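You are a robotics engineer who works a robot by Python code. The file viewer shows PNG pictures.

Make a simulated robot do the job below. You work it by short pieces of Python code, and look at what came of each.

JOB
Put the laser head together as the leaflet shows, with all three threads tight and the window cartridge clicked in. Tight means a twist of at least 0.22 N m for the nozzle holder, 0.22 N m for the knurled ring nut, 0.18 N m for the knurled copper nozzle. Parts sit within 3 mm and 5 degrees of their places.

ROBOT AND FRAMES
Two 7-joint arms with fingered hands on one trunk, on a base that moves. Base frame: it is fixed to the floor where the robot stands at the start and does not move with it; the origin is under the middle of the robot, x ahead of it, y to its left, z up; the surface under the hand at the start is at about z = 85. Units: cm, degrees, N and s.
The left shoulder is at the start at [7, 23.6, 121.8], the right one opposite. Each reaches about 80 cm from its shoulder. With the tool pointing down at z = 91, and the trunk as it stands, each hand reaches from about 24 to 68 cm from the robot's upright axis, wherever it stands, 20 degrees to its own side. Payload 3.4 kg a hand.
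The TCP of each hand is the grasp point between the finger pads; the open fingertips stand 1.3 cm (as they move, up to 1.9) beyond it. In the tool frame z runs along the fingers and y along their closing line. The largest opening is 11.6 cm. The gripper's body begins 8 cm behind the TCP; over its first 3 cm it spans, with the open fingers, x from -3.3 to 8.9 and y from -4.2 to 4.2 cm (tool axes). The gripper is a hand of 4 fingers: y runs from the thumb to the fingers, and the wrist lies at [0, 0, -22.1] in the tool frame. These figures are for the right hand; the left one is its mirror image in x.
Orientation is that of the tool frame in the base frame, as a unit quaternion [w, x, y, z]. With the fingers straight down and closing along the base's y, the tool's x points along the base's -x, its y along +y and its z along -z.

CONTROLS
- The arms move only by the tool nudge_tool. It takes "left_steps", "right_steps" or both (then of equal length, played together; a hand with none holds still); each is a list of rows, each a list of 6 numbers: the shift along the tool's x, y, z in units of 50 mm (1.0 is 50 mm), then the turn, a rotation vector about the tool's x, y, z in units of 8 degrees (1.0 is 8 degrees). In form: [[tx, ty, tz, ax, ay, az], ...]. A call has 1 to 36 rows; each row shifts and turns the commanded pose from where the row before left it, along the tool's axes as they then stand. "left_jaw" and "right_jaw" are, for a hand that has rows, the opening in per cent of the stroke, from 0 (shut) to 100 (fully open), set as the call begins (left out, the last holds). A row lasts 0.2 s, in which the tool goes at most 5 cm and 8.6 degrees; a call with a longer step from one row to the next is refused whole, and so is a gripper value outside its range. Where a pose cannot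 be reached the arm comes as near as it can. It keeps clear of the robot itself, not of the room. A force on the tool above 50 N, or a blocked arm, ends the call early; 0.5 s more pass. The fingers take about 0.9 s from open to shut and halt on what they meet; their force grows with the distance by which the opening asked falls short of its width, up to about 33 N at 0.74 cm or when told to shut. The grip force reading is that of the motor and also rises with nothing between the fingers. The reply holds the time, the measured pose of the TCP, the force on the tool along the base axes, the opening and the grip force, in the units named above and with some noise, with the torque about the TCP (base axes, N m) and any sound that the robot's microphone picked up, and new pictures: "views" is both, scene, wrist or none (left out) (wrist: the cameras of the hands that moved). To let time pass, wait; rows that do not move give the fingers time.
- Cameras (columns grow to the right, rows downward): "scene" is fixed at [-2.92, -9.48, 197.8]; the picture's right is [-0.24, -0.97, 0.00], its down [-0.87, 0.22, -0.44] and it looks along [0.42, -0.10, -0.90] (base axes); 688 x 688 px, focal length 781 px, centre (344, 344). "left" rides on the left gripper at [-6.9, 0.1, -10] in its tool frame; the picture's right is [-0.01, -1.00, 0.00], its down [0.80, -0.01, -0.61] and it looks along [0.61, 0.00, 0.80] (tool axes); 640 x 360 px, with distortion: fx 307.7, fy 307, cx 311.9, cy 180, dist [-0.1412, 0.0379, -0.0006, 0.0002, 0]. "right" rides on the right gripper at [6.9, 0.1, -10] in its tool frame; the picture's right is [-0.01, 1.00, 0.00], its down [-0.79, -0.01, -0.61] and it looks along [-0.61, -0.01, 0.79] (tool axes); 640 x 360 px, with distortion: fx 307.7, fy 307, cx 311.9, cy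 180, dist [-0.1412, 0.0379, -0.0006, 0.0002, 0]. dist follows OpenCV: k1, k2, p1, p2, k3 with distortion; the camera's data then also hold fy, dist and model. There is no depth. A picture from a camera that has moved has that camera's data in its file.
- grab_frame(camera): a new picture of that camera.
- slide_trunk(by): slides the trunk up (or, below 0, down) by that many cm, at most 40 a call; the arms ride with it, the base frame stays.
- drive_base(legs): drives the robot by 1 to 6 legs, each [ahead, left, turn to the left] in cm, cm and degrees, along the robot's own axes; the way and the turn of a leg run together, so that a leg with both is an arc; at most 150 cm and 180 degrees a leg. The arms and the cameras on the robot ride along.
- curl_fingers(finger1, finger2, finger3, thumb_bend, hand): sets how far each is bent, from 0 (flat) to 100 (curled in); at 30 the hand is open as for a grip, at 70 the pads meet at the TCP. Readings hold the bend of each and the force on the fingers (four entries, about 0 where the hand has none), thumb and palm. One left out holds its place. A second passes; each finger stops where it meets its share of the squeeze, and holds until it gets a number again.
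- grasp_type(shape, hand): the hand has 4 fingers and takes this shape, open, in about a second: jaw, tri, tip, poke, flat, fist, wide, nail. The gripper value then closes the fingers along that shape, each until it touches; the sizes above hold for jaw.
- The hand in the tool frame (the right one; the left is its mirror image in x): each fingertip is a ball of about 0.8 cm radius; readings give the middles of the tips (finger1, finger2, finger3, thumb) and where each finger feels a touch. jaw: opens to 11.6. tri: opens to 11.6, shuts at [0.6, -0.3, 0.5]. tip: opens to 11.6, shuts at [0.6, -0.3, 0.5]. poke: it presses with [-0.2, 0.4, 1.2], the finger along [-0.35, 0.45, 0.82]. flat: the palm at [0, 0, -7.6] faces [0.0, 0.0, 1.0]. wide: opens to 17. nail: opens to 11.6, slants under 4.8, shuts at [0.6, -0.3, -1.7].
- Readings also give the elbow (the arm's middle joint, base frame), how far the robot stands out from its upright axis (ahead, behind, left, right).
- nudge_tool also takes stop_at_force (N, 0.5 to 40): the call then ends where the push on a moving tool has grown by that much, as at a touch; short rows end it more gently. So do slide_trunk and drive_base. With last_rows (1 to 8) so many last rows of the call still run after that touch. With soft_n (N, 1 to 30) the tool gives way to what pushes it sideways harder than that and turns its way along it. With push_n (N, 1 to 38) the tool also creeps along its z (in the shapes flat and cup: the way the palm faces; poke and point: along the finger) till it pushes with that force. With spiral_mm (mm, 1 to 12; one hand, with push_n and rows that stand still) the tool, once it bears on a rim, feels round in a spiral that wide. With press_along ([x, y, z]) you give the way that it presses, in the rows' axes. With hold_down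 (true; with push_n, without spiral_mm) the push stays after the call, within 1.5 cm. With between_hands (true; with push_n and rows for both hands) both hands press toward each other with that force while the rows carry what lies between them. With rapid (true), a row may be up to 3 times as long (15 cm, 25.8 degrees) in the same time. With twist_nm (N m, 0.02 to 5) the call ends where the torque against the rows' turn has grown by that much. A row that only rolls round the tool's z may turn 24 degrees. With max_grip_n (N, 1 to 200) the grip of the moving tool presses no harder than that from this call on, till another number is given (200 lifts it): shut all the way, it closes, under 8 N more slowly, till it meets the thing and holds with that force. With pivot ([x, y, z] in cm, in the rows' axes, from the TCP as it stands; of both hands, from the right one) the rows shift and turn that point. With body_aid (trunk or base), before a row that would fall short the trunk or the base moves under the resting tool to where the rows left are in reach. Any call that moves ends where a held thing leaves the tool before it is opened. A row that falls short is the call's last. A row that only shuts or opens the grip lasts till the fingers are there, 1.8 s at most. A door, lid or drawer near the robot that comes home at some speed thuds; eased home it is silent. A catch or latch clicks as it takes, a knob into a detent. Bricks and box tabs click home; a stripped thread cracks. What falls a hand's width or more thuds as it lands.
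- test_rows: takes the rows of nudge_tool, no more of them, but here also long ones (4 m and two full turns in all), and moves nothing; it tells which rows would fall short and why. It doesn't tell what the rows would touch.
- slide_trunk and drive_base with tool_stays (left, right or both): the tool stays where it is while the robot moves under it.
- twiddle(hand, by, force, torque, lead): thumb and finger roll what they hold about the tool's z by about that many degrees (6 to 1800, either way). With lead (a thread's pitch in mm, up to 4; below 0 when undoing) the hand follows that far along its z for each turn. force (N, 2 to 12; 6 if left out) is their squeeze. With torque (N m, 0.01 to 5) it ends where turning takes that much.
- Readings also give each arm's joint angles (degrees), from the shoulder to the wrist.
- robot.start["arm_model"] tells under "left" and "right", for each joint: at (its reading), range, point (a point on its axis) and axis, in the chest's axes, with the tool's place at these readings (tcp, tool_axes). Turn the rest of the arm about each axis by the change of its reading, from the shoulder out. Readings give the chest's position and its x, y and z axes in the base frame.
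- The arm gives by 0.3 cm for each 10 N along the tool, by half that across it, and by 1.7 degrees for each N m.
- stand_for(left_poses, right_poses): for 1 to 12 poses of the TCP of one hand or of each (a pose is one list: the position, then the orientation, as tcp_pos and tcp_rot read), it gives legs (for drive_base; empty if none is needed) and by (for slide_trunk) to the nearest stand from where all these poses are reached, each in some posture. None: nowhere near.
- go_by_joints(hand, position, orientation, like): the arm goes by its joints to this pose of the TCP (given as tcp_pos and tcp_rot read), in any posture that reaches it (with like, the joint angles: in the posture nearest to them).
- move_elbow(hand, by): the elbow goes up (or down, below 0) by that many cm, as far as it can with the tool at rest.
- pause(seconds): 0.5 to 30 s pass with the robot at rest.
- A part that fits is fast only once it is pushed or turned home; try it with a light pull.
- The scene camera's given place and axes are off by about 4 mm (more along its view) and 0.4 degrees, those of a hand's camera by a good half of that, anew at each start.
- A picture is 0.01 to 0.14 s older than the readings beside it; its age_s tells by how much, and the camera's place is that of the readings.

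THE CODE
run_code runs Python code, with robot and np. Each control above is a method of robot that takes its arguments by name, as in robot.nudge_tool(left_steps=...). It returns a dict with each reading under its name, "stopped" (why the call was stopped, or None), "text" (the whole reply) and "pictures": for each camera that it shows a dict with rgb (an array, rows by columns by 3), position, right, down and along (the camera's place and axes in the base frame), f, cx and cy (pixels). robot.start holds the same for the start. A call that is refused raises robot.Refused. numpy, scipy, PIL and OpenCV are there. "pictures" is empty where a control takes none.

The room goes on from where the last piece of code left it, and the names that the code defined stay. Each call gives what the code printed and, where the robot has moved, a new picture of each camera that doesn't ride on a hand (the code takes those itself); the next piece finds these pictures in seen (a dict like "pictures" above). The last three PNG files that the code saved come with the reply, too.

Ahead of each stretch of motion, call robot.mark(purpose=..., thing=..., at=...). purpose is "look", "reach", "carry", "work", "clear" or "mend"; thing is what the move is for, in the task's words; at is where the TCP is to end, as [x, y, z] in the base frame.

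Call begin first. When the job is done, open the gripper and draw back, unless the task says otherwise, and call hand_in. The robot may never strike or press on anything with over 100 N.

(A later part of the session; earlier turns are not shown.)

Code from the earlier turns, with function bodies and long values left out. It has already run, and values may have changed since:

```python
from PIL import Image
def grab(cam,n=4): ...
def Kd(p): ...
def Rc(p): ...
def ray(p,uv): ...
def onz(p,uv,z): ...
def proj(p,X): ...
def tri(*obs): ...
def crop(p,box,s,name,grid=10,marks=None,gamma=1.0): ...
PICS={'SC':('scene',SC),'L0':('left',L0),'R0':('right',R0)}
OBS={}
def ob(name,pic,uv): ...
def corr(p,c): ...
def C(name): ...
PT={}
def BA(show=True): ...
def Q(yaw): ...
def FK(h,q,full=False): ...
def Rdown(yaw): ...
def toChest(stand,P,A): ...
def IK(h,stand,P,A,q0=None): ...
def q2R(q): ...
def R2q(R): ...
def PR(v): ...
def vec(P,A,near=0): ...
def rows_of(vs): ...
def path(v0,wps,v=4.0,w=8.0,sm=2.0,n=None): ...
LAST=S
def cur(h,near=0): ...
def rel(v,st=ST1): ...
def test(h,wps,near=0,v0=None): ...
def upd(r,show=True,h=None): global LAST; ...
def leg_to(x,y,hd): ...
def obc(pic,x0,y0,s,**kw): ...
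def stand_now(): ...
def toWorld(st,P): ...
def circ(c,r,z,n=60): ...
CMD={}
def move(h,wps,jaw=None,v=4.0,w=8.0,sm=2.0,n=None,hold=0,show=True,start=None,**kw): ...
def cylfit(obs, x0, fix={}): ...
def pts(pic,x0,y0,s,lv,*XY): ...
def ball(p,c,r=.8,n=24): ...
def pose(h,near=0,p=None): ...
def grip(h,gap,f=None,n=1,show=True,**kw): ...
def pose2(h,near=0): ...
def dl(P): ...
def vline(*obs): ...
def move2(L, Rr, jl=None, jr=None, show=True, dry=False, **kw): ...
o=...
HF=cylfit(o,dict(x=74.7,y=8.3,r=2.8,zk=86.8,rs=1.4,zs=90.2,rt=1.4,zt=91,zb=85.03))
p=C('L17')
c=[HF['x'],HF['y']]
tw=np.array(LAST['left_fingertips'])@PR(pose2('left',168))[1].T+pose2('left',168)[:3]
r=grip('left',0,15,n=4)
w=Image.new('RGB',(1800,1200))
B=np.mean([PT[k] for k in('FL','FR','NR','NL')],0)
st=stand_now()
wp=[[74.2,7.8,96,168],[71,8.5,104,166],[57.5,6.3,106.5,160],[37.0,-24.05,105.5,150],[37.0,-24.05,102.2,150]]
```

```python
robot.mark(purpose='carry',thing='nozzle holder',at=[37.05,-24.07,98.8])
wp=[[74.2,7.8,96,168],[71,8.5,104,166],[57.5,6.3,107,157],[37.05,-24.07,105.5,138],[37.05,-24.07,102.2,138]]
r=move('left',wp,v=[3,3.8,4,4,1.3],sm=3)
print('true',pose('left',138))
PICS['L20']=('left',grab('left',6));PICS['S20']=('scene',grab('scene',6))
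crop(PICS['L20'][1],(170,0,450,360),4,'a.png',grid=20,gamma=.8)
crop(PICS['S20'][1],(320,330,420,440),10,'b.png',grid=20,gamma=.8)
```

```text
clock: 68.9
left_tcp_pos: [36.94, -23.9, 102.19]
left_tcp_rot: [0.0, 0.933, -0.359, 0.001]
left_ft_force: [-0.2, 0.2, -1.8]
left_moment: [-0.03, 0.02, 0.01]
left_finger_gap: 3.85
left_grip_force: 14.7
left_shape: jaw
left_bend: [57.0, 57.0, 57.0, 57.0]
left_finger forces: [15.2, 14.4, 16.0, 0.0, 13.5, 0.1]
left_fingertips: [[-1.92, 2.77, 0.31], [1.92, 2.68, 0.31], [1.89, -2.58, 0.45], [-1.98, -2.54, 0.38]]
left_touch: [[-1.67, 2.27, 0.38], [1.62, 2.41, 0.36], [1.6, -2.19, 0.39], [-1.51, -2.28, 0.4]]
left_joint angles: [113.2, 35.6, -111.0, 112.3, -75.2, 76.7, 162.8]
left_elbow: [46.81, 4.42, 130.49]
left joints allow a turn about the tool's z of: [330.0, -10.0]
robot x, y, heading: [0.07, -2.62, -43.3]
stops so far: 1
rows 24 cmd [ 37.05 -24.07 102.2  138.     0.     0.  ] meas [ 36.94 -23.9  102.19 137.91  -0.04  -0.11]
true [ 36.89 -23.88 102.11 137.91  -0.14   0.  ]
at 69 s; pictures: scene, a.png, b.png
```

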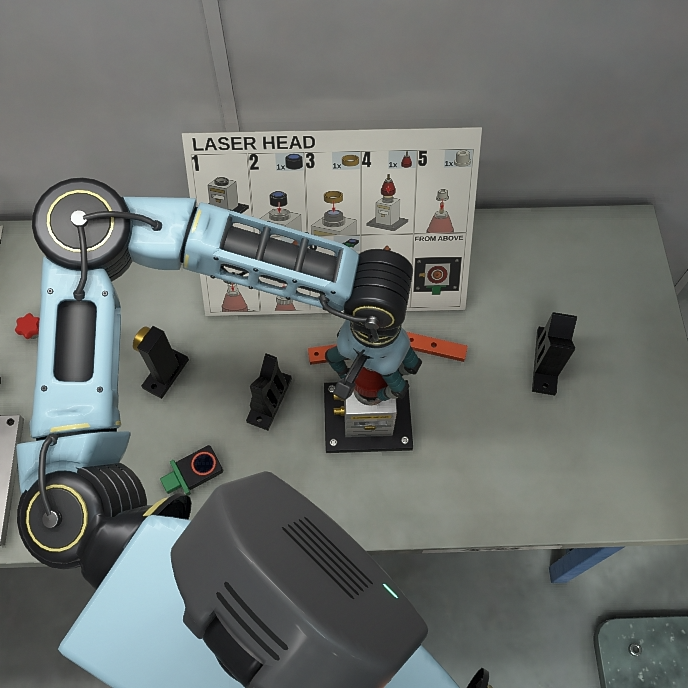

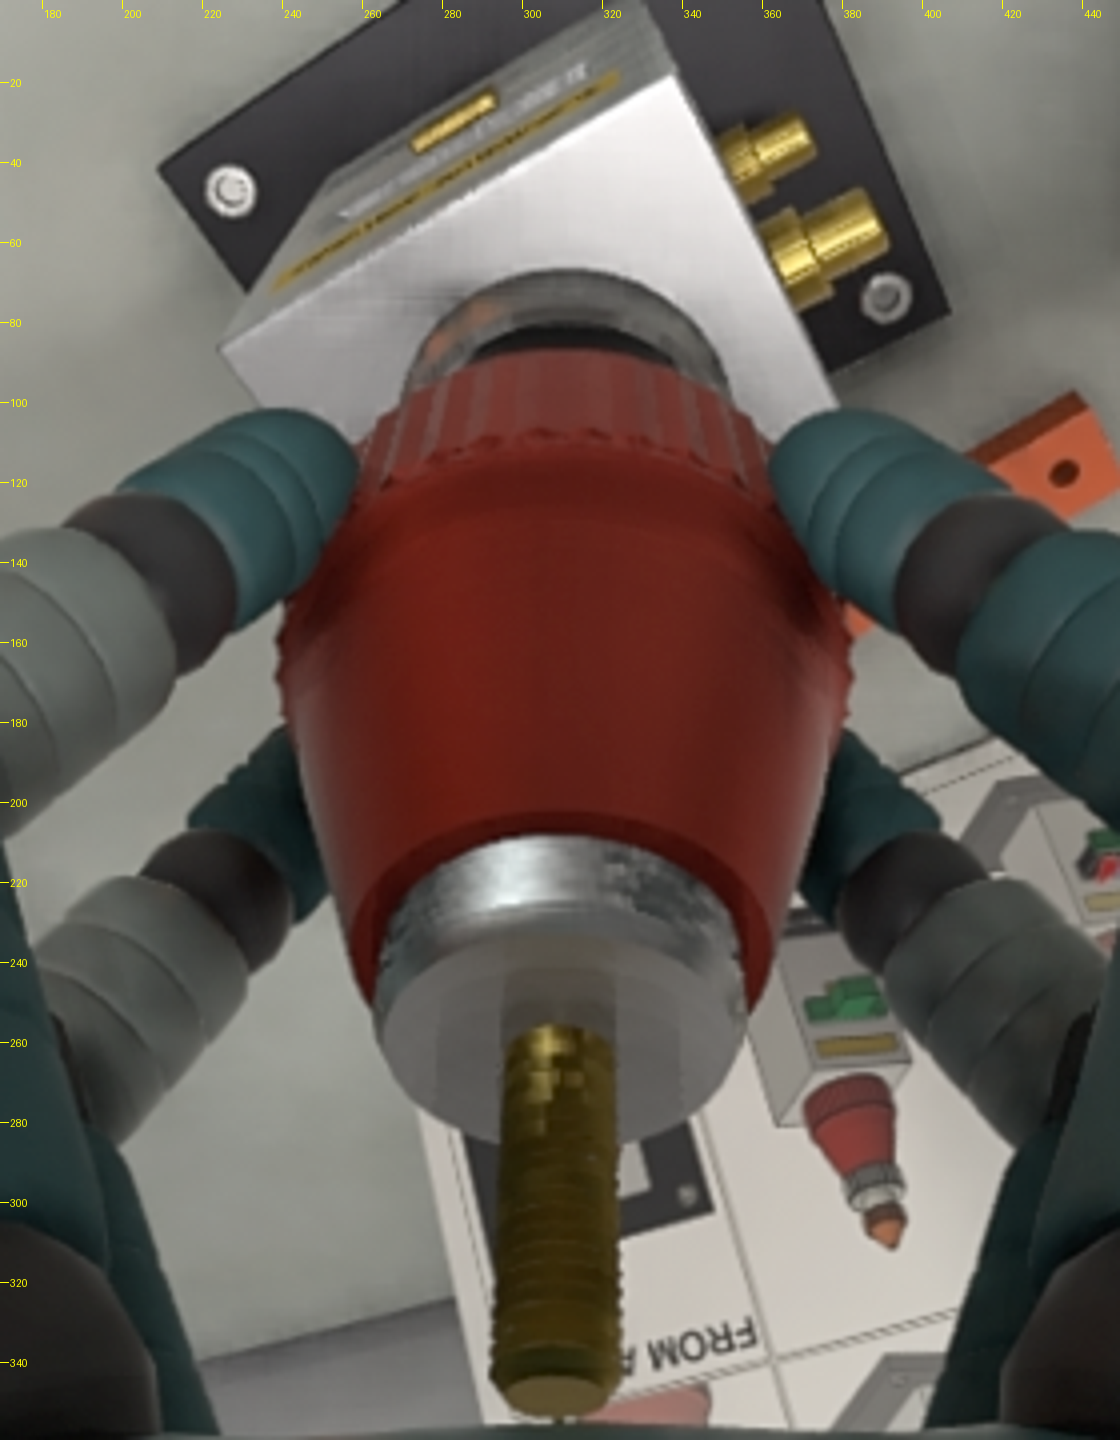

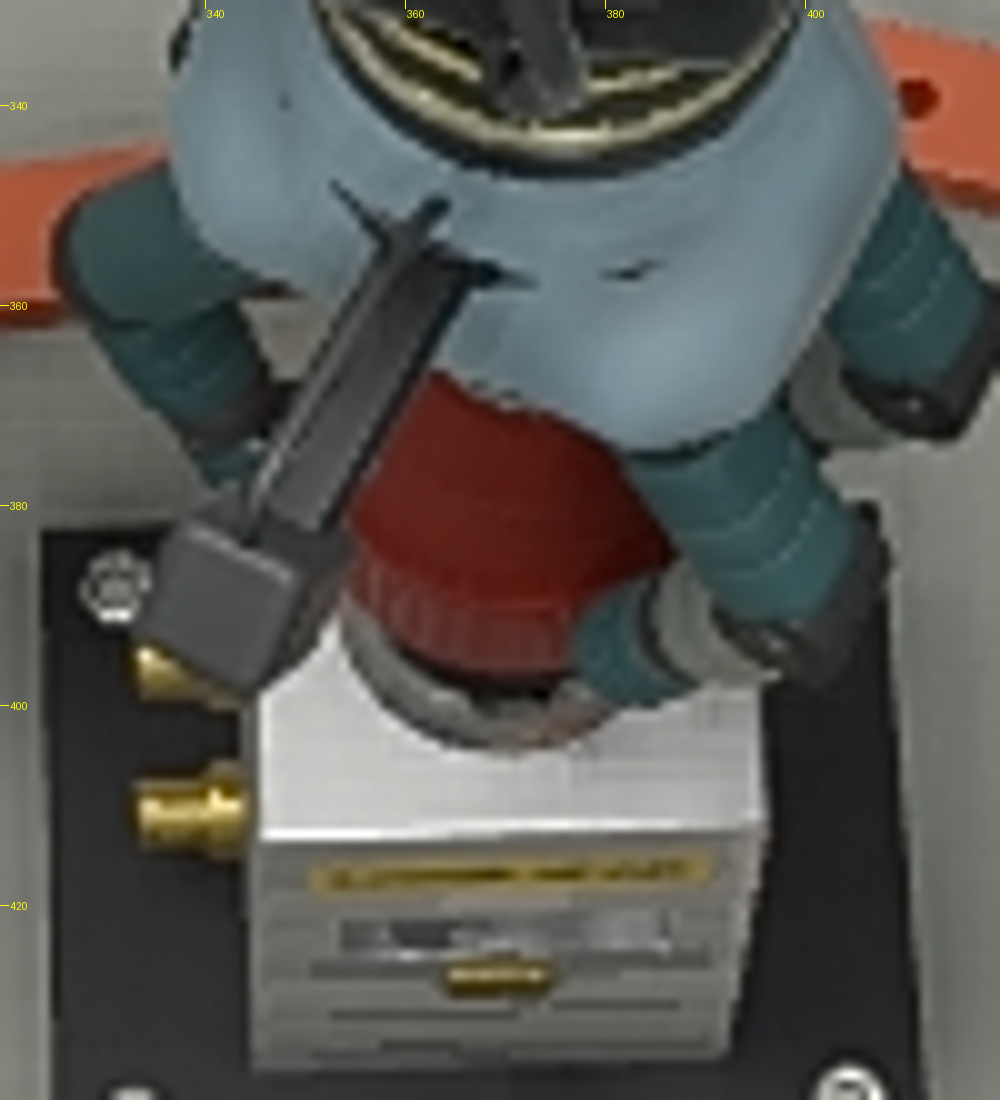

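```python
obc('L20',170,0,4,NL=(674,73),NR=(219,347),sNR=(231,191),sFL=(885,298))
BA(False); B=np.mean([PT[k] for k in('FL','FR','NR','NL')],0); print('B',B)
p=C('L20')
for k in('NL','NR'): print(k,PT[k],onz(p,OBS[k]['L20'],PT[k][2])-PT[k])
o=pts('L20',170,0,4,'b',(566,267),(460,305),(680,310),(410,375),(725,380))
d=cylfit(o,dict(x=37,y=-24,r=2.3),fix=dict(zb=B[2]))
p19=C('L19'); Hb=Rc(p19)@(np.array([PT['stem'][0],PT['stem'][1],85.15])-p19['position'])
X=p['position']+Rc(p).T@Hb; print('holder bottom centre',X)
o=pts('L20',170,0,4,'b',(565,347),(450,378),(690,380))+pts('L20',170,0,4,'k',(565,428),(275,665),(854,670))
d=cylfit(o,dict(x=37,y=-24,zb=100.3,zk=102.4),fix=dict(r=2.77))
print(pose2('left',138))
```

```text
{'scene': array([ 0.18, -0.13,  0.95,  0.08, -0.45, -0.1 ]), 'left': array([ 0.05, -0.09,  0.03,  0.  ,  0.04, -0.06]), 'right': array([-0.06,  0.23, -0.02,  0.15, -0.07, -0.03])} cost 22.2635720331763
B [ 37.08 -24.06  96.09]
NL [ 34.42 -19.96  96.11] [-0.06  0.05  0.  ]
NR [ 32.98 -26.74  96.05] [-0.05  0.07  0.  ]
{'x': (36.99, 0.04), 'y': (-23.97, 0.03), 'r': (2.28, 0.03)} res [ 0.1 -0.1 -0.1  0.1  0. ]
holder bottom centre [ 37.   -23.92 100.38]
{'x': (36.91, 0.02), 'y': (-23.9, 0.02), 'zb': (100.73, 0.08), 'zk': (102.53, 0.05)} res [ 1.  -0.9 -0.3  0.   0.2 -0. ]
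[ 36.92 -23.89 102.15 137.91  -0.09  -0.05]
at 69 s; pictures: none, as the robot has not moved
```

```python
r=move('left',[[37.07,-24.1,101.4,138],[37.05,-24.08,98.0,138]],v=0.35,sm=1,stop_at_force=5)
print('true',pose('left',138))
PICS['L21']=('left',grab('left',6));PICS['S21']=('scene',grab('scene',6))
crop(PICS['L21'][1],(170,0,450,360),4,'a.png',grid=20,gamma=.8)
```

```text
clock: 72.2
left_tcp_pos: [37.08, -23.95, 98.4]
left_tcp_rot: [0.001, 0.933, -0.359, 0.001]
left_ft_force: [2.0, -1.6, -0.6]
left_moment: [-0.03, 0.03, -0.05]
left_finger_gap: 3.85
left_grip_force: 14.9
left_shape: jaw
left_bend: [57.0, 57.0, 57.0, 57.0]
left_finger forces: [15.1, 16.1, 16.5, 0.0, 13.7, 0.0]
left_fingertips: [[-1.92, 2.77, 0.31], [1.92, 2.68, 0.31], [1.87, -2.76, 0.38], [-1.85, -2.52, 0.45]]
left_touch: [[-1.59, 2.21, 0.38], [1.56, 2.39, 0.44], [1.62, -2.16, 0.45], [-1.56, -2.24, 0.35]]
left_joint angles: [109.5, 35.1, -113.6, 112.4, -79.7, 72.9, 163.9]
left_elbow: [47.12, 3.76, 128.9]
left joints allow a turn about the tool's z of: [330.0, -10.0]
robot x, y, heading: [0.07, -2.62, -43.3]
stops so far: 1
stopped in row 14 (left hand): the force on the tool changed by as much as was asked; the commanded pose now lies on the row's line, as far along as the tool got
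rows 14 cmd [ 37.08 -23.95  98.4  137.91  -0.15  -0.07] meas [ 37.08 -23.95  98.4  137.91  -0.15  -0.07]
true [ 37.05 -23.97  98.54 137.93  -0.18   0.  ]
at 72 s; pictures: scene, a.png
```

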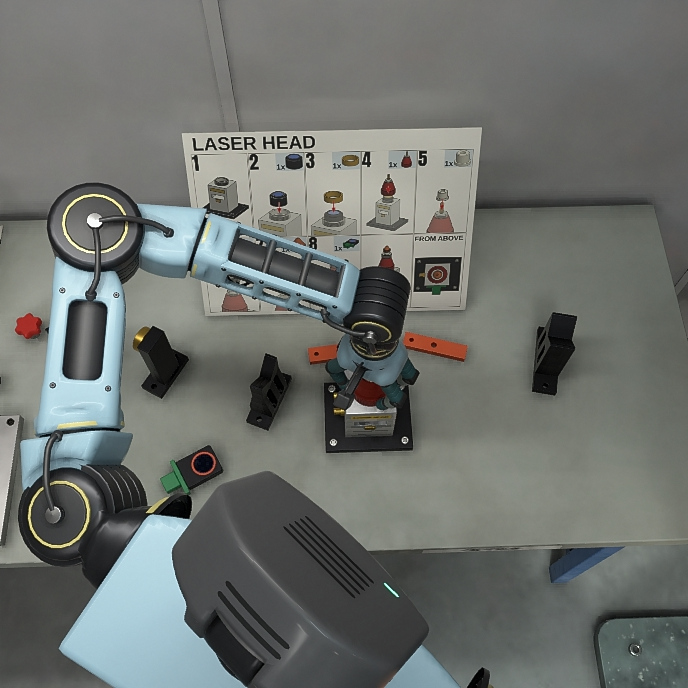

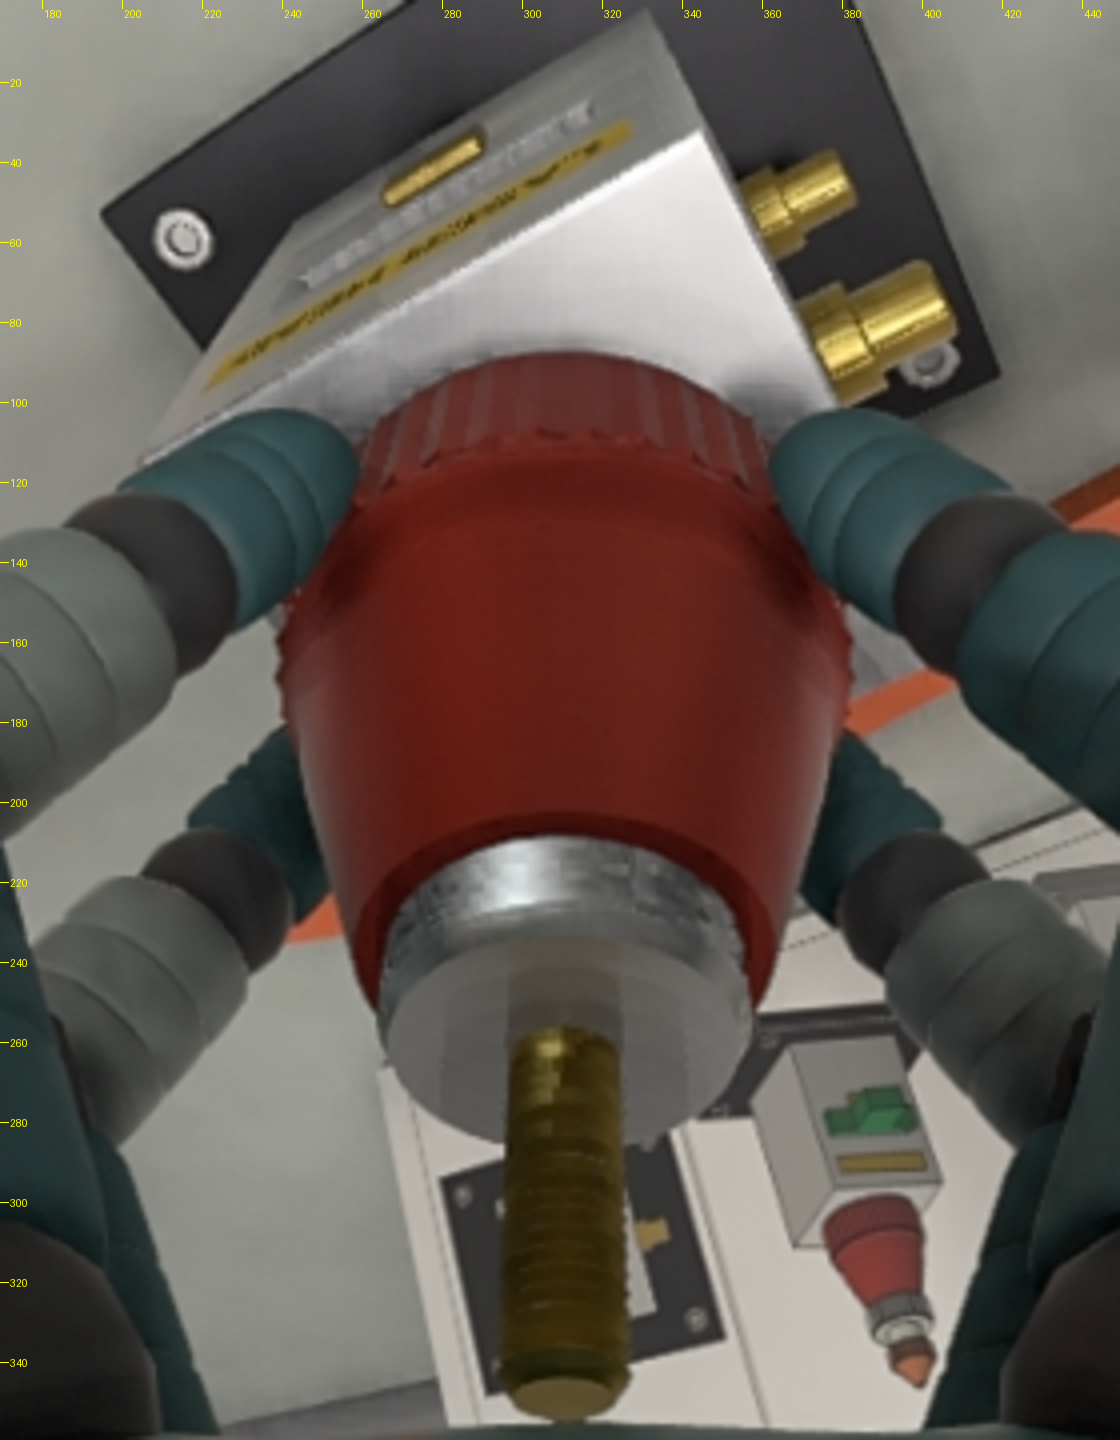

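```python
def turn(h,deg,step=16,show=True,**kw):
    n=int(np.ceil(abs(deg)/step)); rows=[[0,0,0,0,0,deg/n/8]]*n
    y0=CMD[h][3]; q0=LAST[h+'_joint angles'][6]
    r=upd(robot.nudge_tool(**{h+'_steps':rows},**kw),show,h)
    dq=LAST[h+'_joint angles'][6]-q0
    CMD[h]=cur(h,y0+(dq if h=='left' else -dq)); print('now',CMD[h],'true',pose(h,CMD[h][3]))
    return r
robot.mark(purpose='work',thing='nozzle holder',at=[37.07,-23.98,97.9])
r=turn('left',320,16,push_n=4,twist_nm=0.15,max_grip_n=7)
PICS['L22']=('left',grab('left',6));PICS['S22']=('scene',grab('scene',6))
crop(PICS['L22'][1],(170,0,450,360),4,'a.png',grid=20,gamma=.8)
```

```text
clock: 76.8
left_tcp_pos: [37.1, -23.98, 98.43]
left_tcp_rot: [0.002, 1.0, -0.02, -0.002]
left_ft_force: [-2.4, -1.2, 2.0]
left_moment: [-0.02, -0.01, 0.07]
left_finger_gap: 3.9
left_grip_force: 6.9
left_shape: jaw
left_bend: [56.0, 56.0, 57.0, 57.0]
left_finger forces: [7.7, 7.6, 7.3, 0.1, 7.8, 0.0]
left_fingertips: [[-1.91, 2.85, 0.36], [1.91, 2.78, 0.38], [1.87, -2.76, 0.38], [-1.77, -2.51, 0.37]]
left_touch: [[-1.58, 2.29, 0.45], [1.55, 2.4, 0.42], [1.64, -2.16, 0.31], [-1.56, -2.13, 0.38]]
left_joint angles: [95.1, 38.4, -98.4, 112.2, -88.3, 83.3, -155.4]
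left_elbow: [48.57, 4.46, 123.71]
left joints allow a turn about the tool's z of: [10.0, -330.0]
robot x, y, heading: [0.07, -2.61, -43.3]
stops so far: 1
now [  37.1   -23.98   98.43 -182.29   -0.22    0.23] true [  37.04  -24.     98.34 -182.33   -0.25    0.21]
at 77 s; pictures: scene, a.png
```

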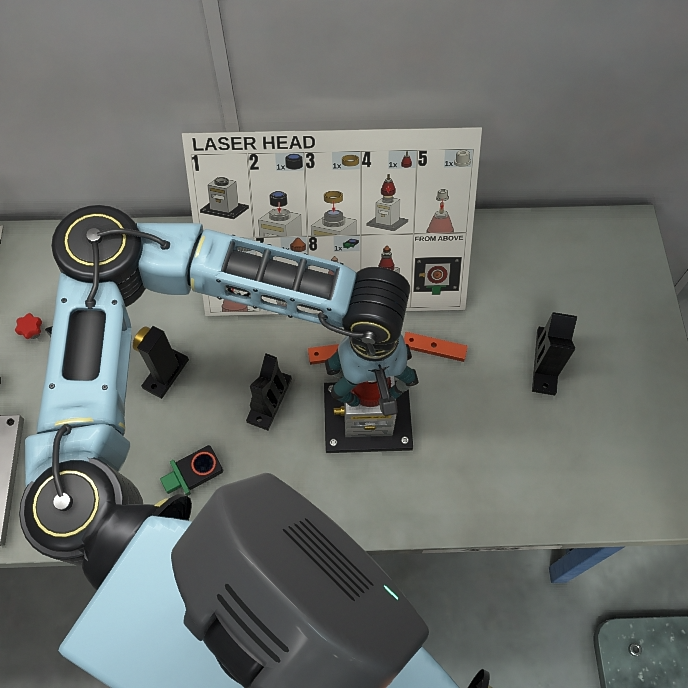

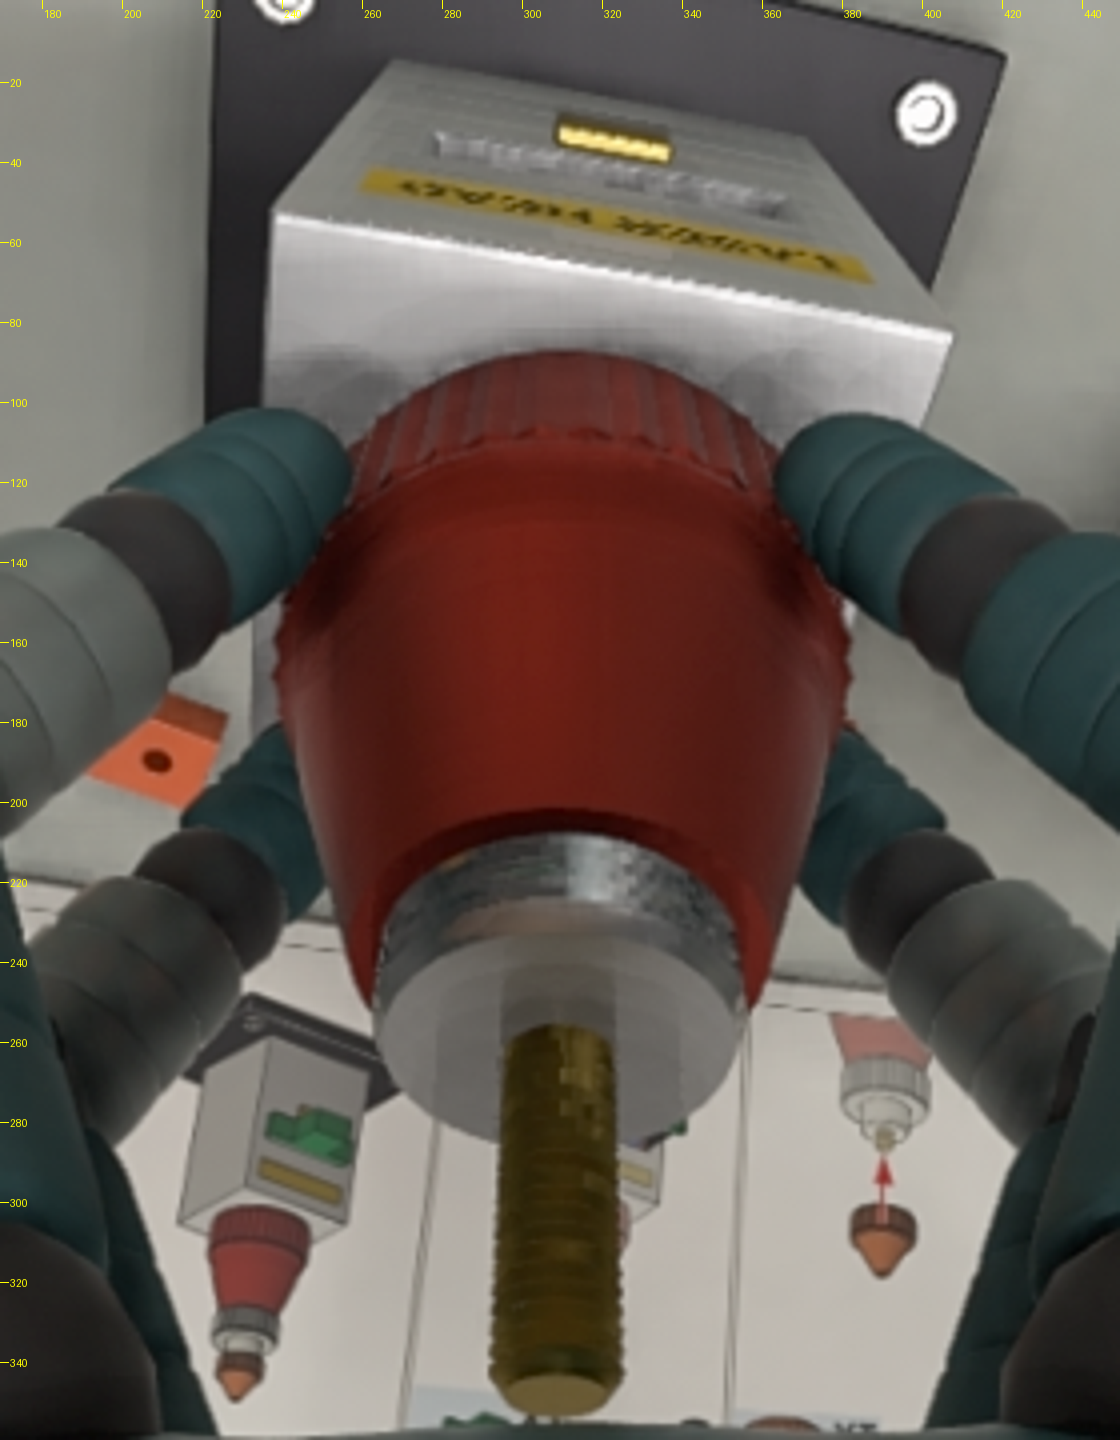

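```python
def campos(pn,ob_):
    p=C(pn); A=np.zeros((3,3));b=np.zeros(3)
    for k,uv in ob_.items():
        o,v=ray(p,uv);M=np.eye(3)-np.outer(v,v);w=1/np.linalg.norm(PT[k]-o)**2;A+=w*M;b+=w*M@PT[k]
    o=np.linalg.solve(A,b); h=PICS[pn][0]
    dl_=o-p['position']; return pose(h,0,PICS[pn][1])[:3]+dl_,dl_
def uvs(x0,y0,s,**kw): return {k:(x0+X/s-.5,y0+Y/s-.5) for k,(X,Y) in kw.items()}
print(campos('L20',uvs(170,0,4,NL=(674,73),NR=(219,347),sNR=(231,191),sFL=(885,298))))
print(campos('L21',uvs(170,0,4,NL=(701,129),sNR=(183,239),sFL=(930,359))))
print(campos('L22',uvs(170,0,4,NL=(955,335),NR=(272,210),sNL=(926,113))))
w=Image.new('RGB',(1800,900))
w.paste(crop(C('S21'),(340,365,400,425),15,None,gamma=.8),(0,0));w.paste(crop(C('S22'),(340,365,400,425),15,None,gamma=.8),(900,0));w.save('a.png')
```

```text
(array([ 36.94, -23.93, 102.16]), array([ 0.05, -0.05,  0.05]))
(array([ 37.01, -23.98,  98.41]), array([-0.04, -0.01, -0.14]))
(array([ 36.96, -24.01,  98.31]), array([-0.08, -0.01, -0.03]))
at 77 s; pictures: a.png
```

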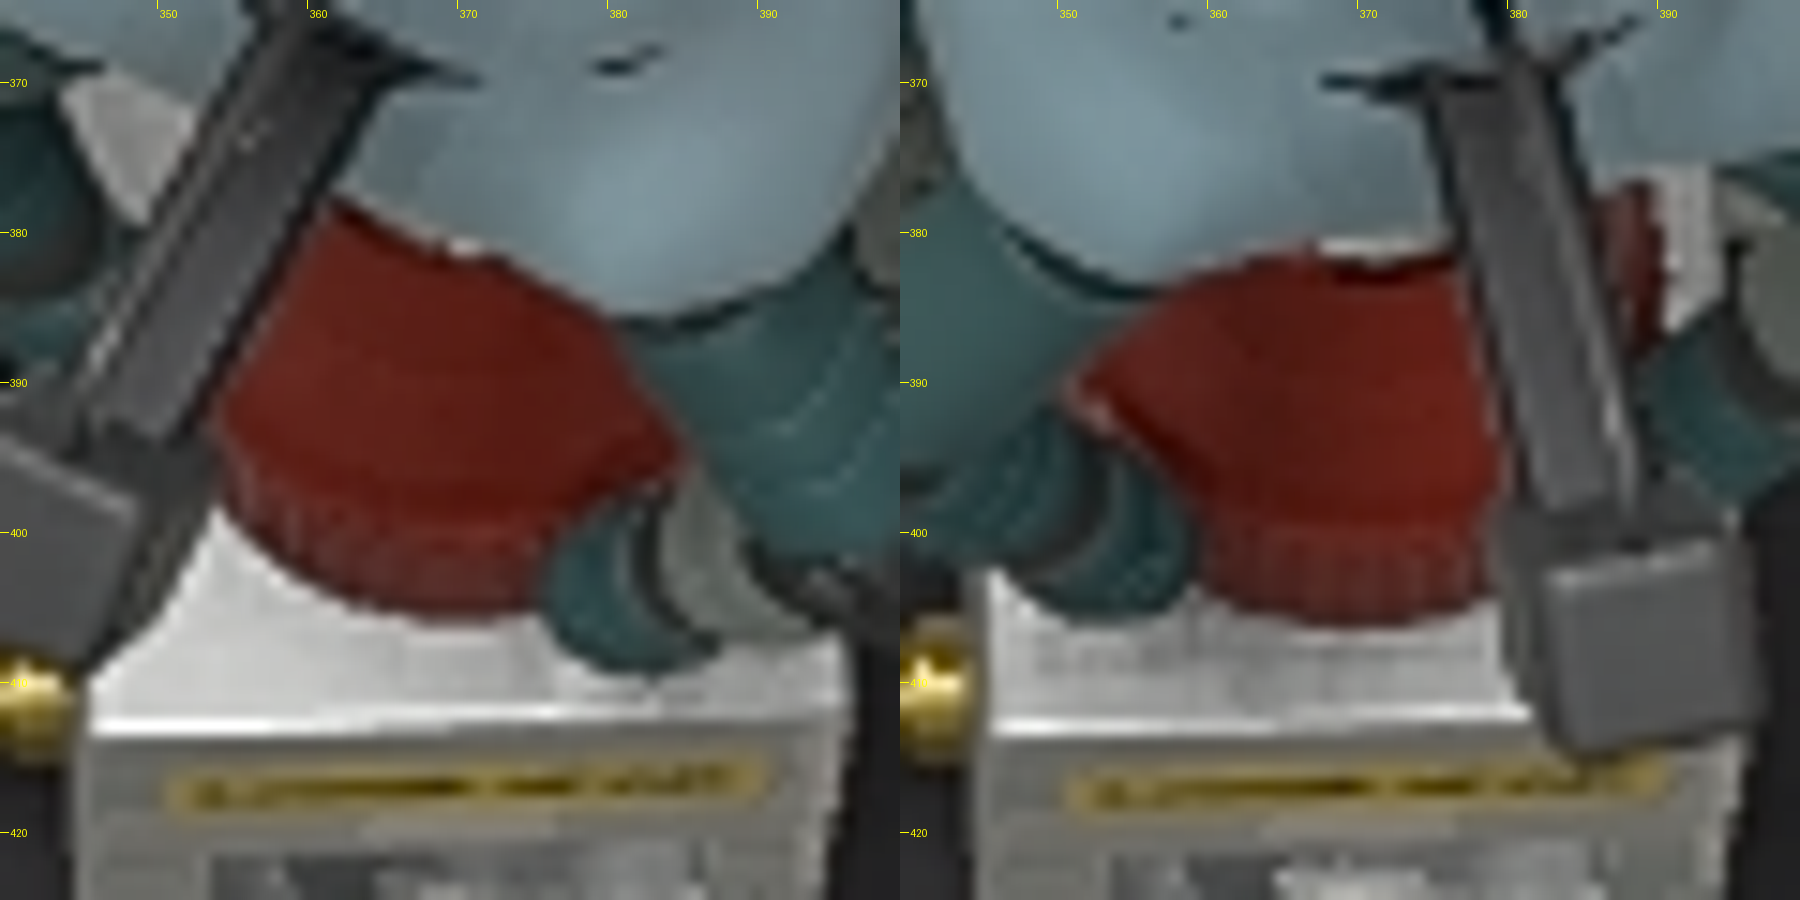

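```python
def rewind(h,gap,qto,fix=None):
    q=LAST[h+'_joint angles'][6]; deg=-(qto-q) if h=='left' else (qto-q)
    n=int(np.ceil(abs(deg)/23.9)); first=[0.]*6
    if fix is not None:
        P,A=PR(CMD[h]); first=[float(x) for x in np.r_[A.T@np.array(fix[:3])/5,A.T@np.r_[fix[3:5],0]/8]]
    rows=[[0.]*6]+[[0,0,0,0,0,deg/n/8]]*n
    if fix is not None: rows=[[0.]*6,first]+rows[1:]
    y0=CMD[h][3]
    r=upd(robot.nudge_tool(**{h+'_steps':rows,h+'_jaw':gap/11.6*100}),False)
    CMD[h]=cur(h,y0-deg); print('rewound',CMD[h],'q7',r[h+'_joint angles'][6],'gap',r[h+'_finger_gap'],'F',r[h+'_ft_force'],r[h+'_finger forces'],r['stopped'])
    return r
def brief(h,r):
    print('  F',r[h+'_ft_force'],'M',r[h+'_moment'],'gap',r[h+'_finger_gap'],'ff',r[h+'_finger forces'],'q7',r[h+'_joint angles'][6],'clock',r['clock'],'|',r['stopped'],'|',[l for l in r['text'].split('\n') if ':' not in l[:32] or 'sound' in l or 'hear' in l])
robot.mark(purpose='work',thing='nozzle holder',at=[37.05,-23.98,97.9])
r=rewind('left',5.5,165)
r=grip('left',0,5,n=2,show=False);brief('left',r)
PICS['L23']=('left',grab('left',4))
r=turn('left',328,16,push_n=3,twist_nm=0.15)
PICS['L24']=('left',grab('left',4))
w=Image.new('RGB',(1680,1080))
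w.paste(crop(PICS['L23'][1],(170,0,450,360),3,None,grid=20,gamma=.8),(0,0));w.paste(crop(PICS['L24'][1],(170,0,450,360),3,None,grid=20,gamma=.8),(840,0));w.save('a.png')
```

```text
rewound [ 37.08 -23.91  98.11 138.53   0.17  -0.19] q7 165.6 gap 5.59 F [0.2, 0.8, -0.8] [0.0, 0.0, 0.0, 0.0, 0.1, 0.1] None
  F [-0.3, -0.2, 0.5] M [0.03, -0.01, -0.02] gap 4.1 ff [3.9, 4.1, 3.7, 0.0, 3.2, 0.0] q7 165.4 clock 83.2 | None | ["left joints allow a turn about the tool's z of: [330.0, -10.0]"]
clock: 88.0
left_tcp_pos: [37.03, -24.03, 97.94]
left_tcp_rot: [0.001, 0.996, -0.085, 0.002]
left_ft_force: [1.5, -1.5, 2.6]
left_moment: [0.0, -0.01, 0.04]
left_finger_gap: 4.11
left_grip_force: 5.9
left_shape: jaw
left_bend: [57.0, 56.0, 56.0, 56.0]
left_finger forces: [4.4, 5.6, 4.4, 0.0, 3.7, 0.0]
left_fingertips: [[-1.95, 2.84, 0.49], [1.96, 2.82, 0.48], [1.87, -2.78, 0.38], [-1.93, -2.62, 0.32]]
left_touch: [[-1.43, 2.25, 0.5], [1.56, 2.3, 0.48], [1.5, -2.24, 0.4], [-1.62, -2.22, 0.49]]
left_joint angles: [90.4, 38.4, -94.5, 112.1, -91.6, 85.7, -162.5]
left_elbow: [48.22, 4.35, 122.36]
left joints allow a turn about the tool's z of: [10.0, -330.0]
robot x, y, heading: [0.07, -2.62, -43.3]
stops so far: 1
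now [  37.03  -24.03   97.94 -189.76   -0.13   -0.22] true [  37.05  -24.07   97.88 -189.7    -0.19   -0.23]
at 88 s; pictures: scene, a.png
```

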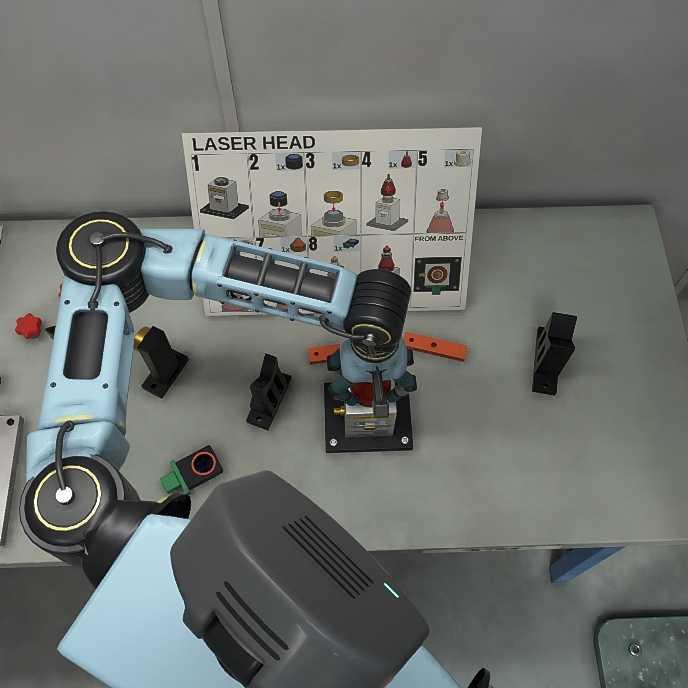

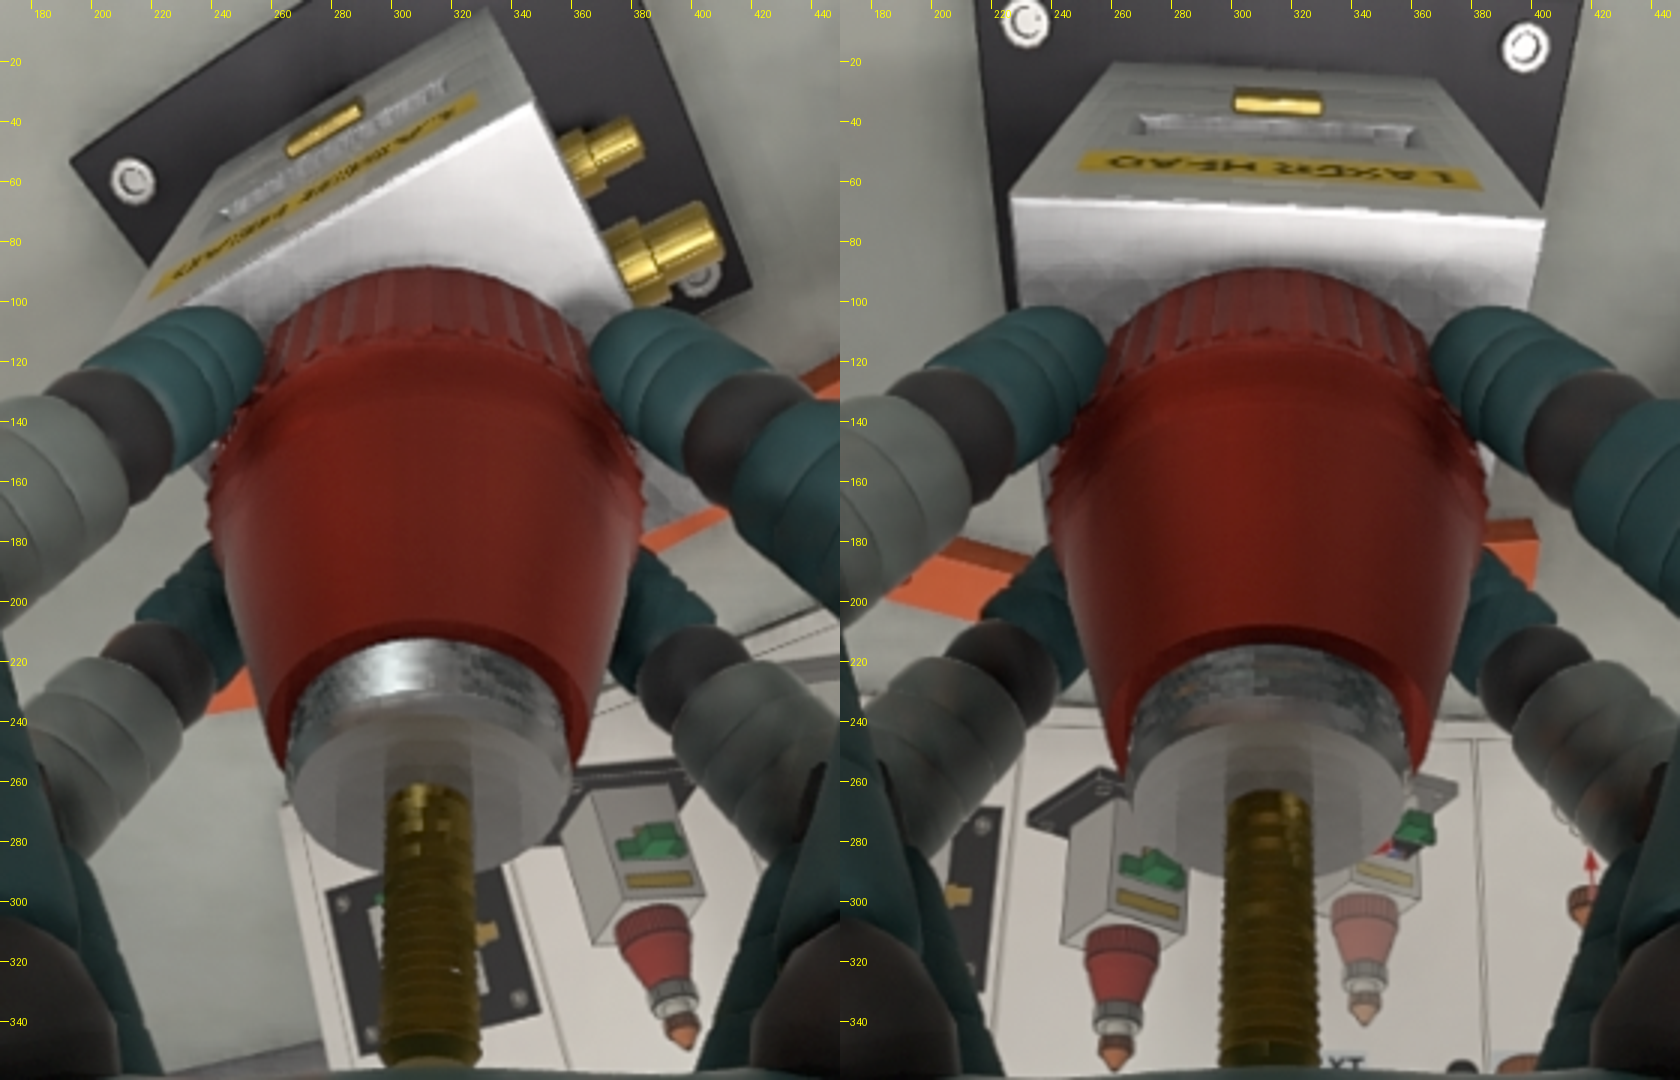

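```python
def holder_rel(p):
    # v of the silver neck's near base edge -> height of the holder relative to the hand
    g=p['rgb'][190:235,304:316].astype(float); red=(g[...,0]-g[...,2]).mean(1); lum=g[...,2].mean(1)
    d=np.diff(lum); i=np.argmax(d[:38]); w=np.clip(d[i-1:i+2],0,None); return 190+i+.5+(w[2]-w[0])/w.sum()
print([round(holder_rel(PICS[k][1]),1) for k in('L19','L20','L21','L22','L23','L24')])
print(campos('L24',uvs(170,0,3,NL=(1545-840,220),NR=(1011-840,196),sNL=(1525-840,46),sNR=(1026-840,22))))
r=rewind('left',5.5,165,fix=[0,0.03,.55,0,0])
r=grip('left',0,5,n=2,show=False);brief('left',r)
PICS['L25']=('left',grab('left',4))
r=turn('left',328,16,push_n=3,twist_nm=0.15,show=False);brief('left',r)
PICS['L26']=('left',grab('left',4))
print([round(holder_rel(PICS[k][1]),1) for k in('L25','L26')])
w=Image.new('RGB',(1680,1080))
w.paste(crop(PICS['L25'][1],(170,0,450,360),3,None,grid=20,gamma=.8),(0,0));w.paste(crop(PICS['L26'][1],(170,0,450,360),3,None,grid=20,gamma=.8),(840,0));w.save('a.png')
```

```text
[np.float64(207.7), np.float64(208.6), np.float64(208.8), np.float64(207.9), np.float64(212.7), np.float64(214.5)]
(array([ 36.95, -24.08,  98.02]), array([-0.1 , -0.01,  0.14]))
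rewound [ 37.06 -23.71  98.4  138.06   0.11  -0.04] q7 164.9 gap 5.5 F [-0.3, 0.5, -0.8] [0.0, 0.1, 0.0, 0.1, 0.1, 0.0] None
  F [-1.3, -1.6, 0.5] M [-0.02, 0.02, 0.0] gap 3.92 ff [3.5, 4.3, 3.7, 0.0, 3.1, 0.1] q7 164.7 clock 94.2 | None | ["left joints allow a turn about the tool's z of: [330.0, 0.0]"]
now [  36.9   -23.94   98.14 -190.21   -0.23    0.02] true [  36.87  -23.99   98.12 -190.31   -0.33    0.04]
  F [-3.7, 0.0, 4.2] M [0.0, 0.0, 0.03] gap 3.96 ff [5.9, 5.1, 5.2, 0.0, 4.9, 0.0] q7 -163.4 clock 99.0 | None | ["left joints allow a turn about the tool's z of: [0.0, -330.0]"]
[np.float64(205.9), np.float64(207.9)]
at 99 s; pictures: scene, a.png
```

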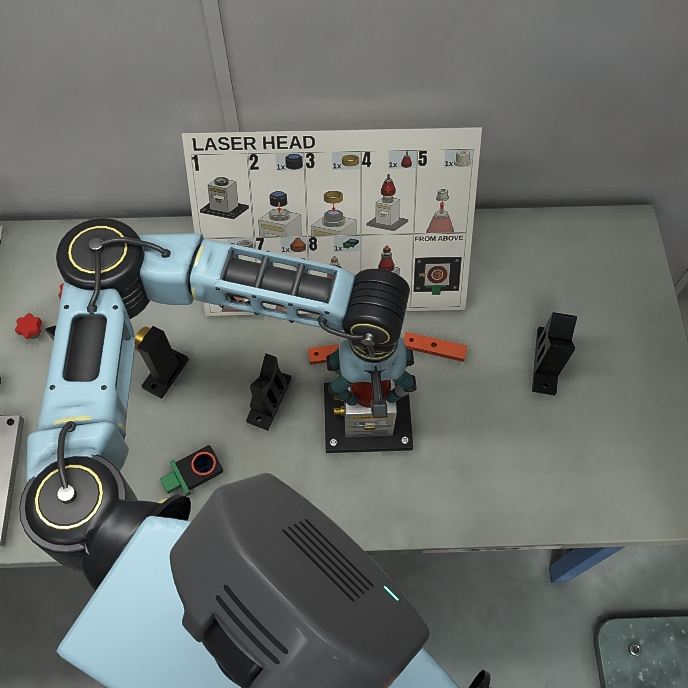

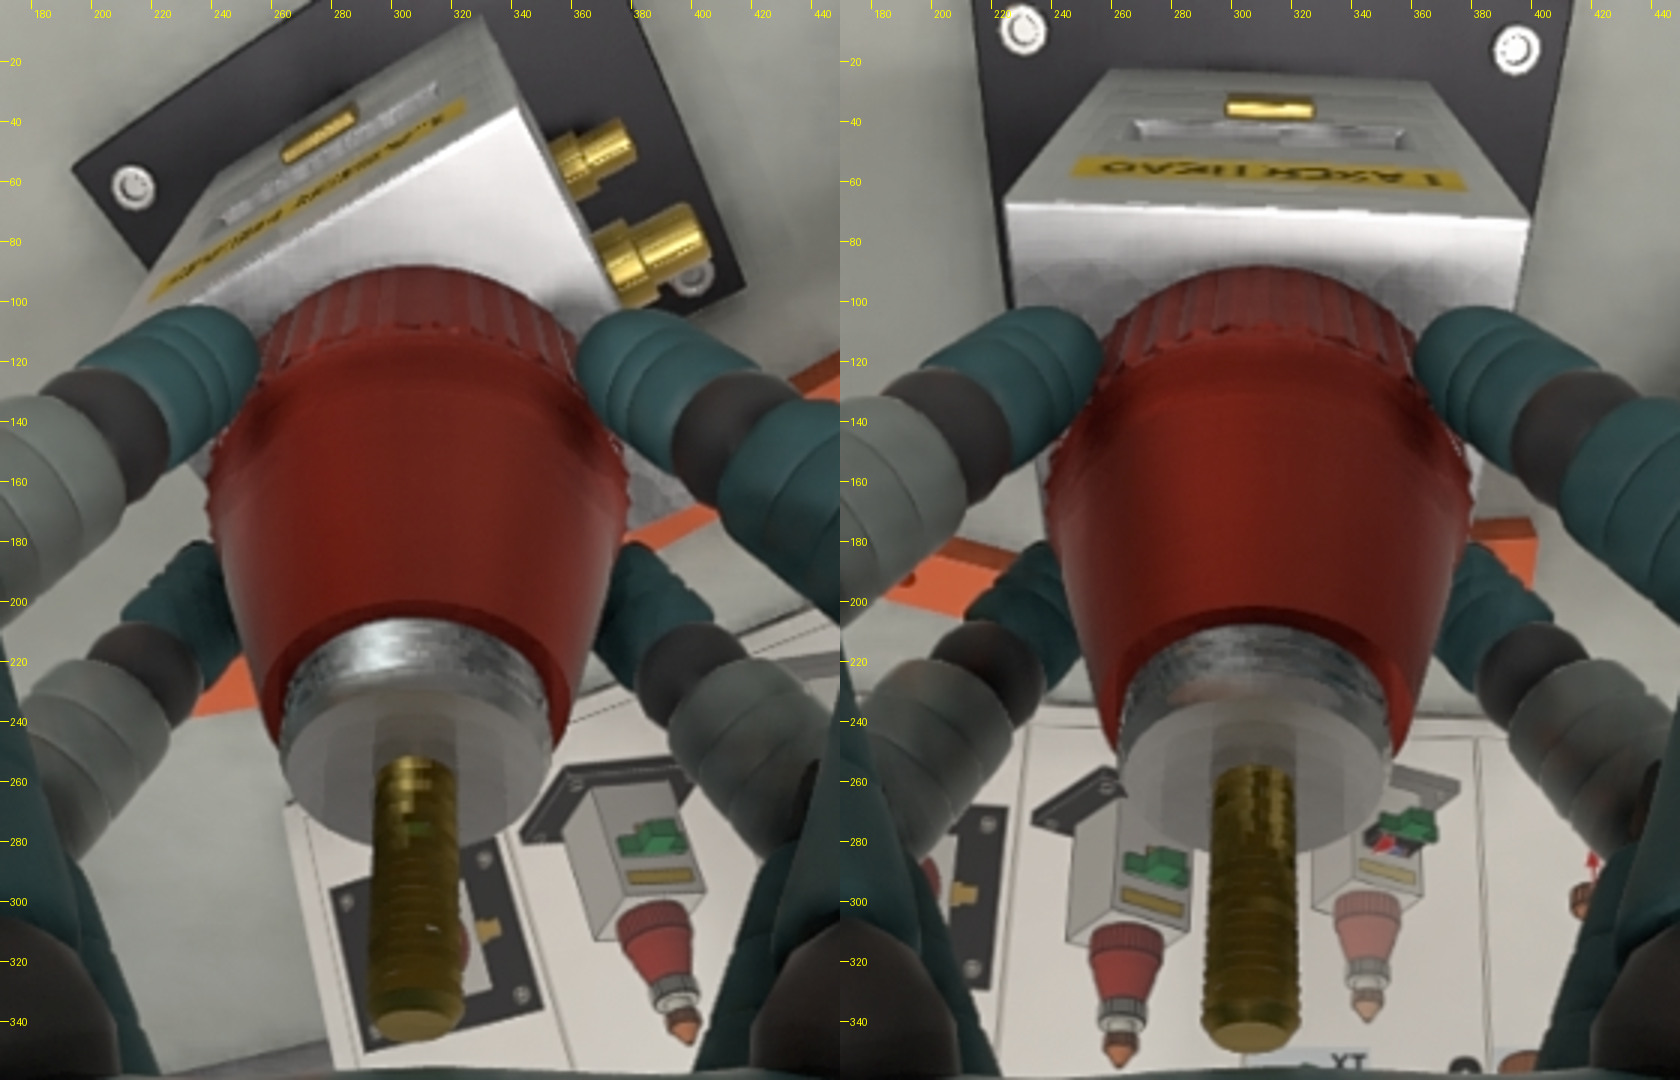

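```python
print(campos('L26',uvs(170,0,3,NL=(1531-840,218),NR=(1005-840,200),sNL=(1516-840,48),sNR=(1023-840,29))))
r=rewind('left',5.5,165,fix=[0.08,-0.15,.12,0,0])
r=grip('left',0,5,n=2,show=False);brief('left',r)
PICS['L27']=('left',grab('left',4))
r=turn('left',328,16,push_n=3,twist_nm=0.15,show=False);brief('left',r)
PICS['L28']=('left',grab('left',4))
print([round(holder_rel(PICS[k][1]),1) for k in('L27','L28')])
w=Image.new('RGB',(1680,1080))
w.paste(crop(PICS['L27'][1],(170,0,450,360),3,None,grid=20,gamma=.8),(0,0));w.paste(crop(PICS['L28'][1],(170,0,450,360),3,None,grid=20,gamma=.8),(840,0));w.save('a.png')
```

```text
(array([ 36.9 , -23.95,  98.2 ]), array([0.03, 0.04, 0.08]))
rewound [ 37.2  -24.04  98.21 138.42  -0.13   0.3 ] q7 164.6 gap 5.58 F [0.0, -0.4, 0.3] [0.0, 0.0, 0.0, 0.1, 0.0, 0.0] None
  F [-1.1, 0.0, -0.9] M [0.03, 0.01, -0.02] gap 4.03 ff [4.0, 4.0, 3.9, 0.1, 3.7, 0.0] q7 164.3 clock 106.0 | None | ["left joints allow a turn about the tool's z of: [330.0, -10.0]"]
now [ 37.12 -24.01  98.03  36.36   0.04   0.25] true [ 37.09 -23.97  98.16  36.28   0.16   0.31]
  F [-1.4, -0.4, 0.2] M [-0.03, 0.01, -0.38] gap 4.05 ff [7.0, 4.6, 8.3, 0.1, 4.0, 0.0] q7 62.5 clock 108.2 | stopped in row 9 (left hand): the torque grew by the amount asked; the commanded pose is now the measured one | ["left joints allow a turn about the tool's z of: [230.0, -110.0]"]
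[np.float64(204.5), np.float64(208.7)]
at 108 s; pictures: scene, a.png
```

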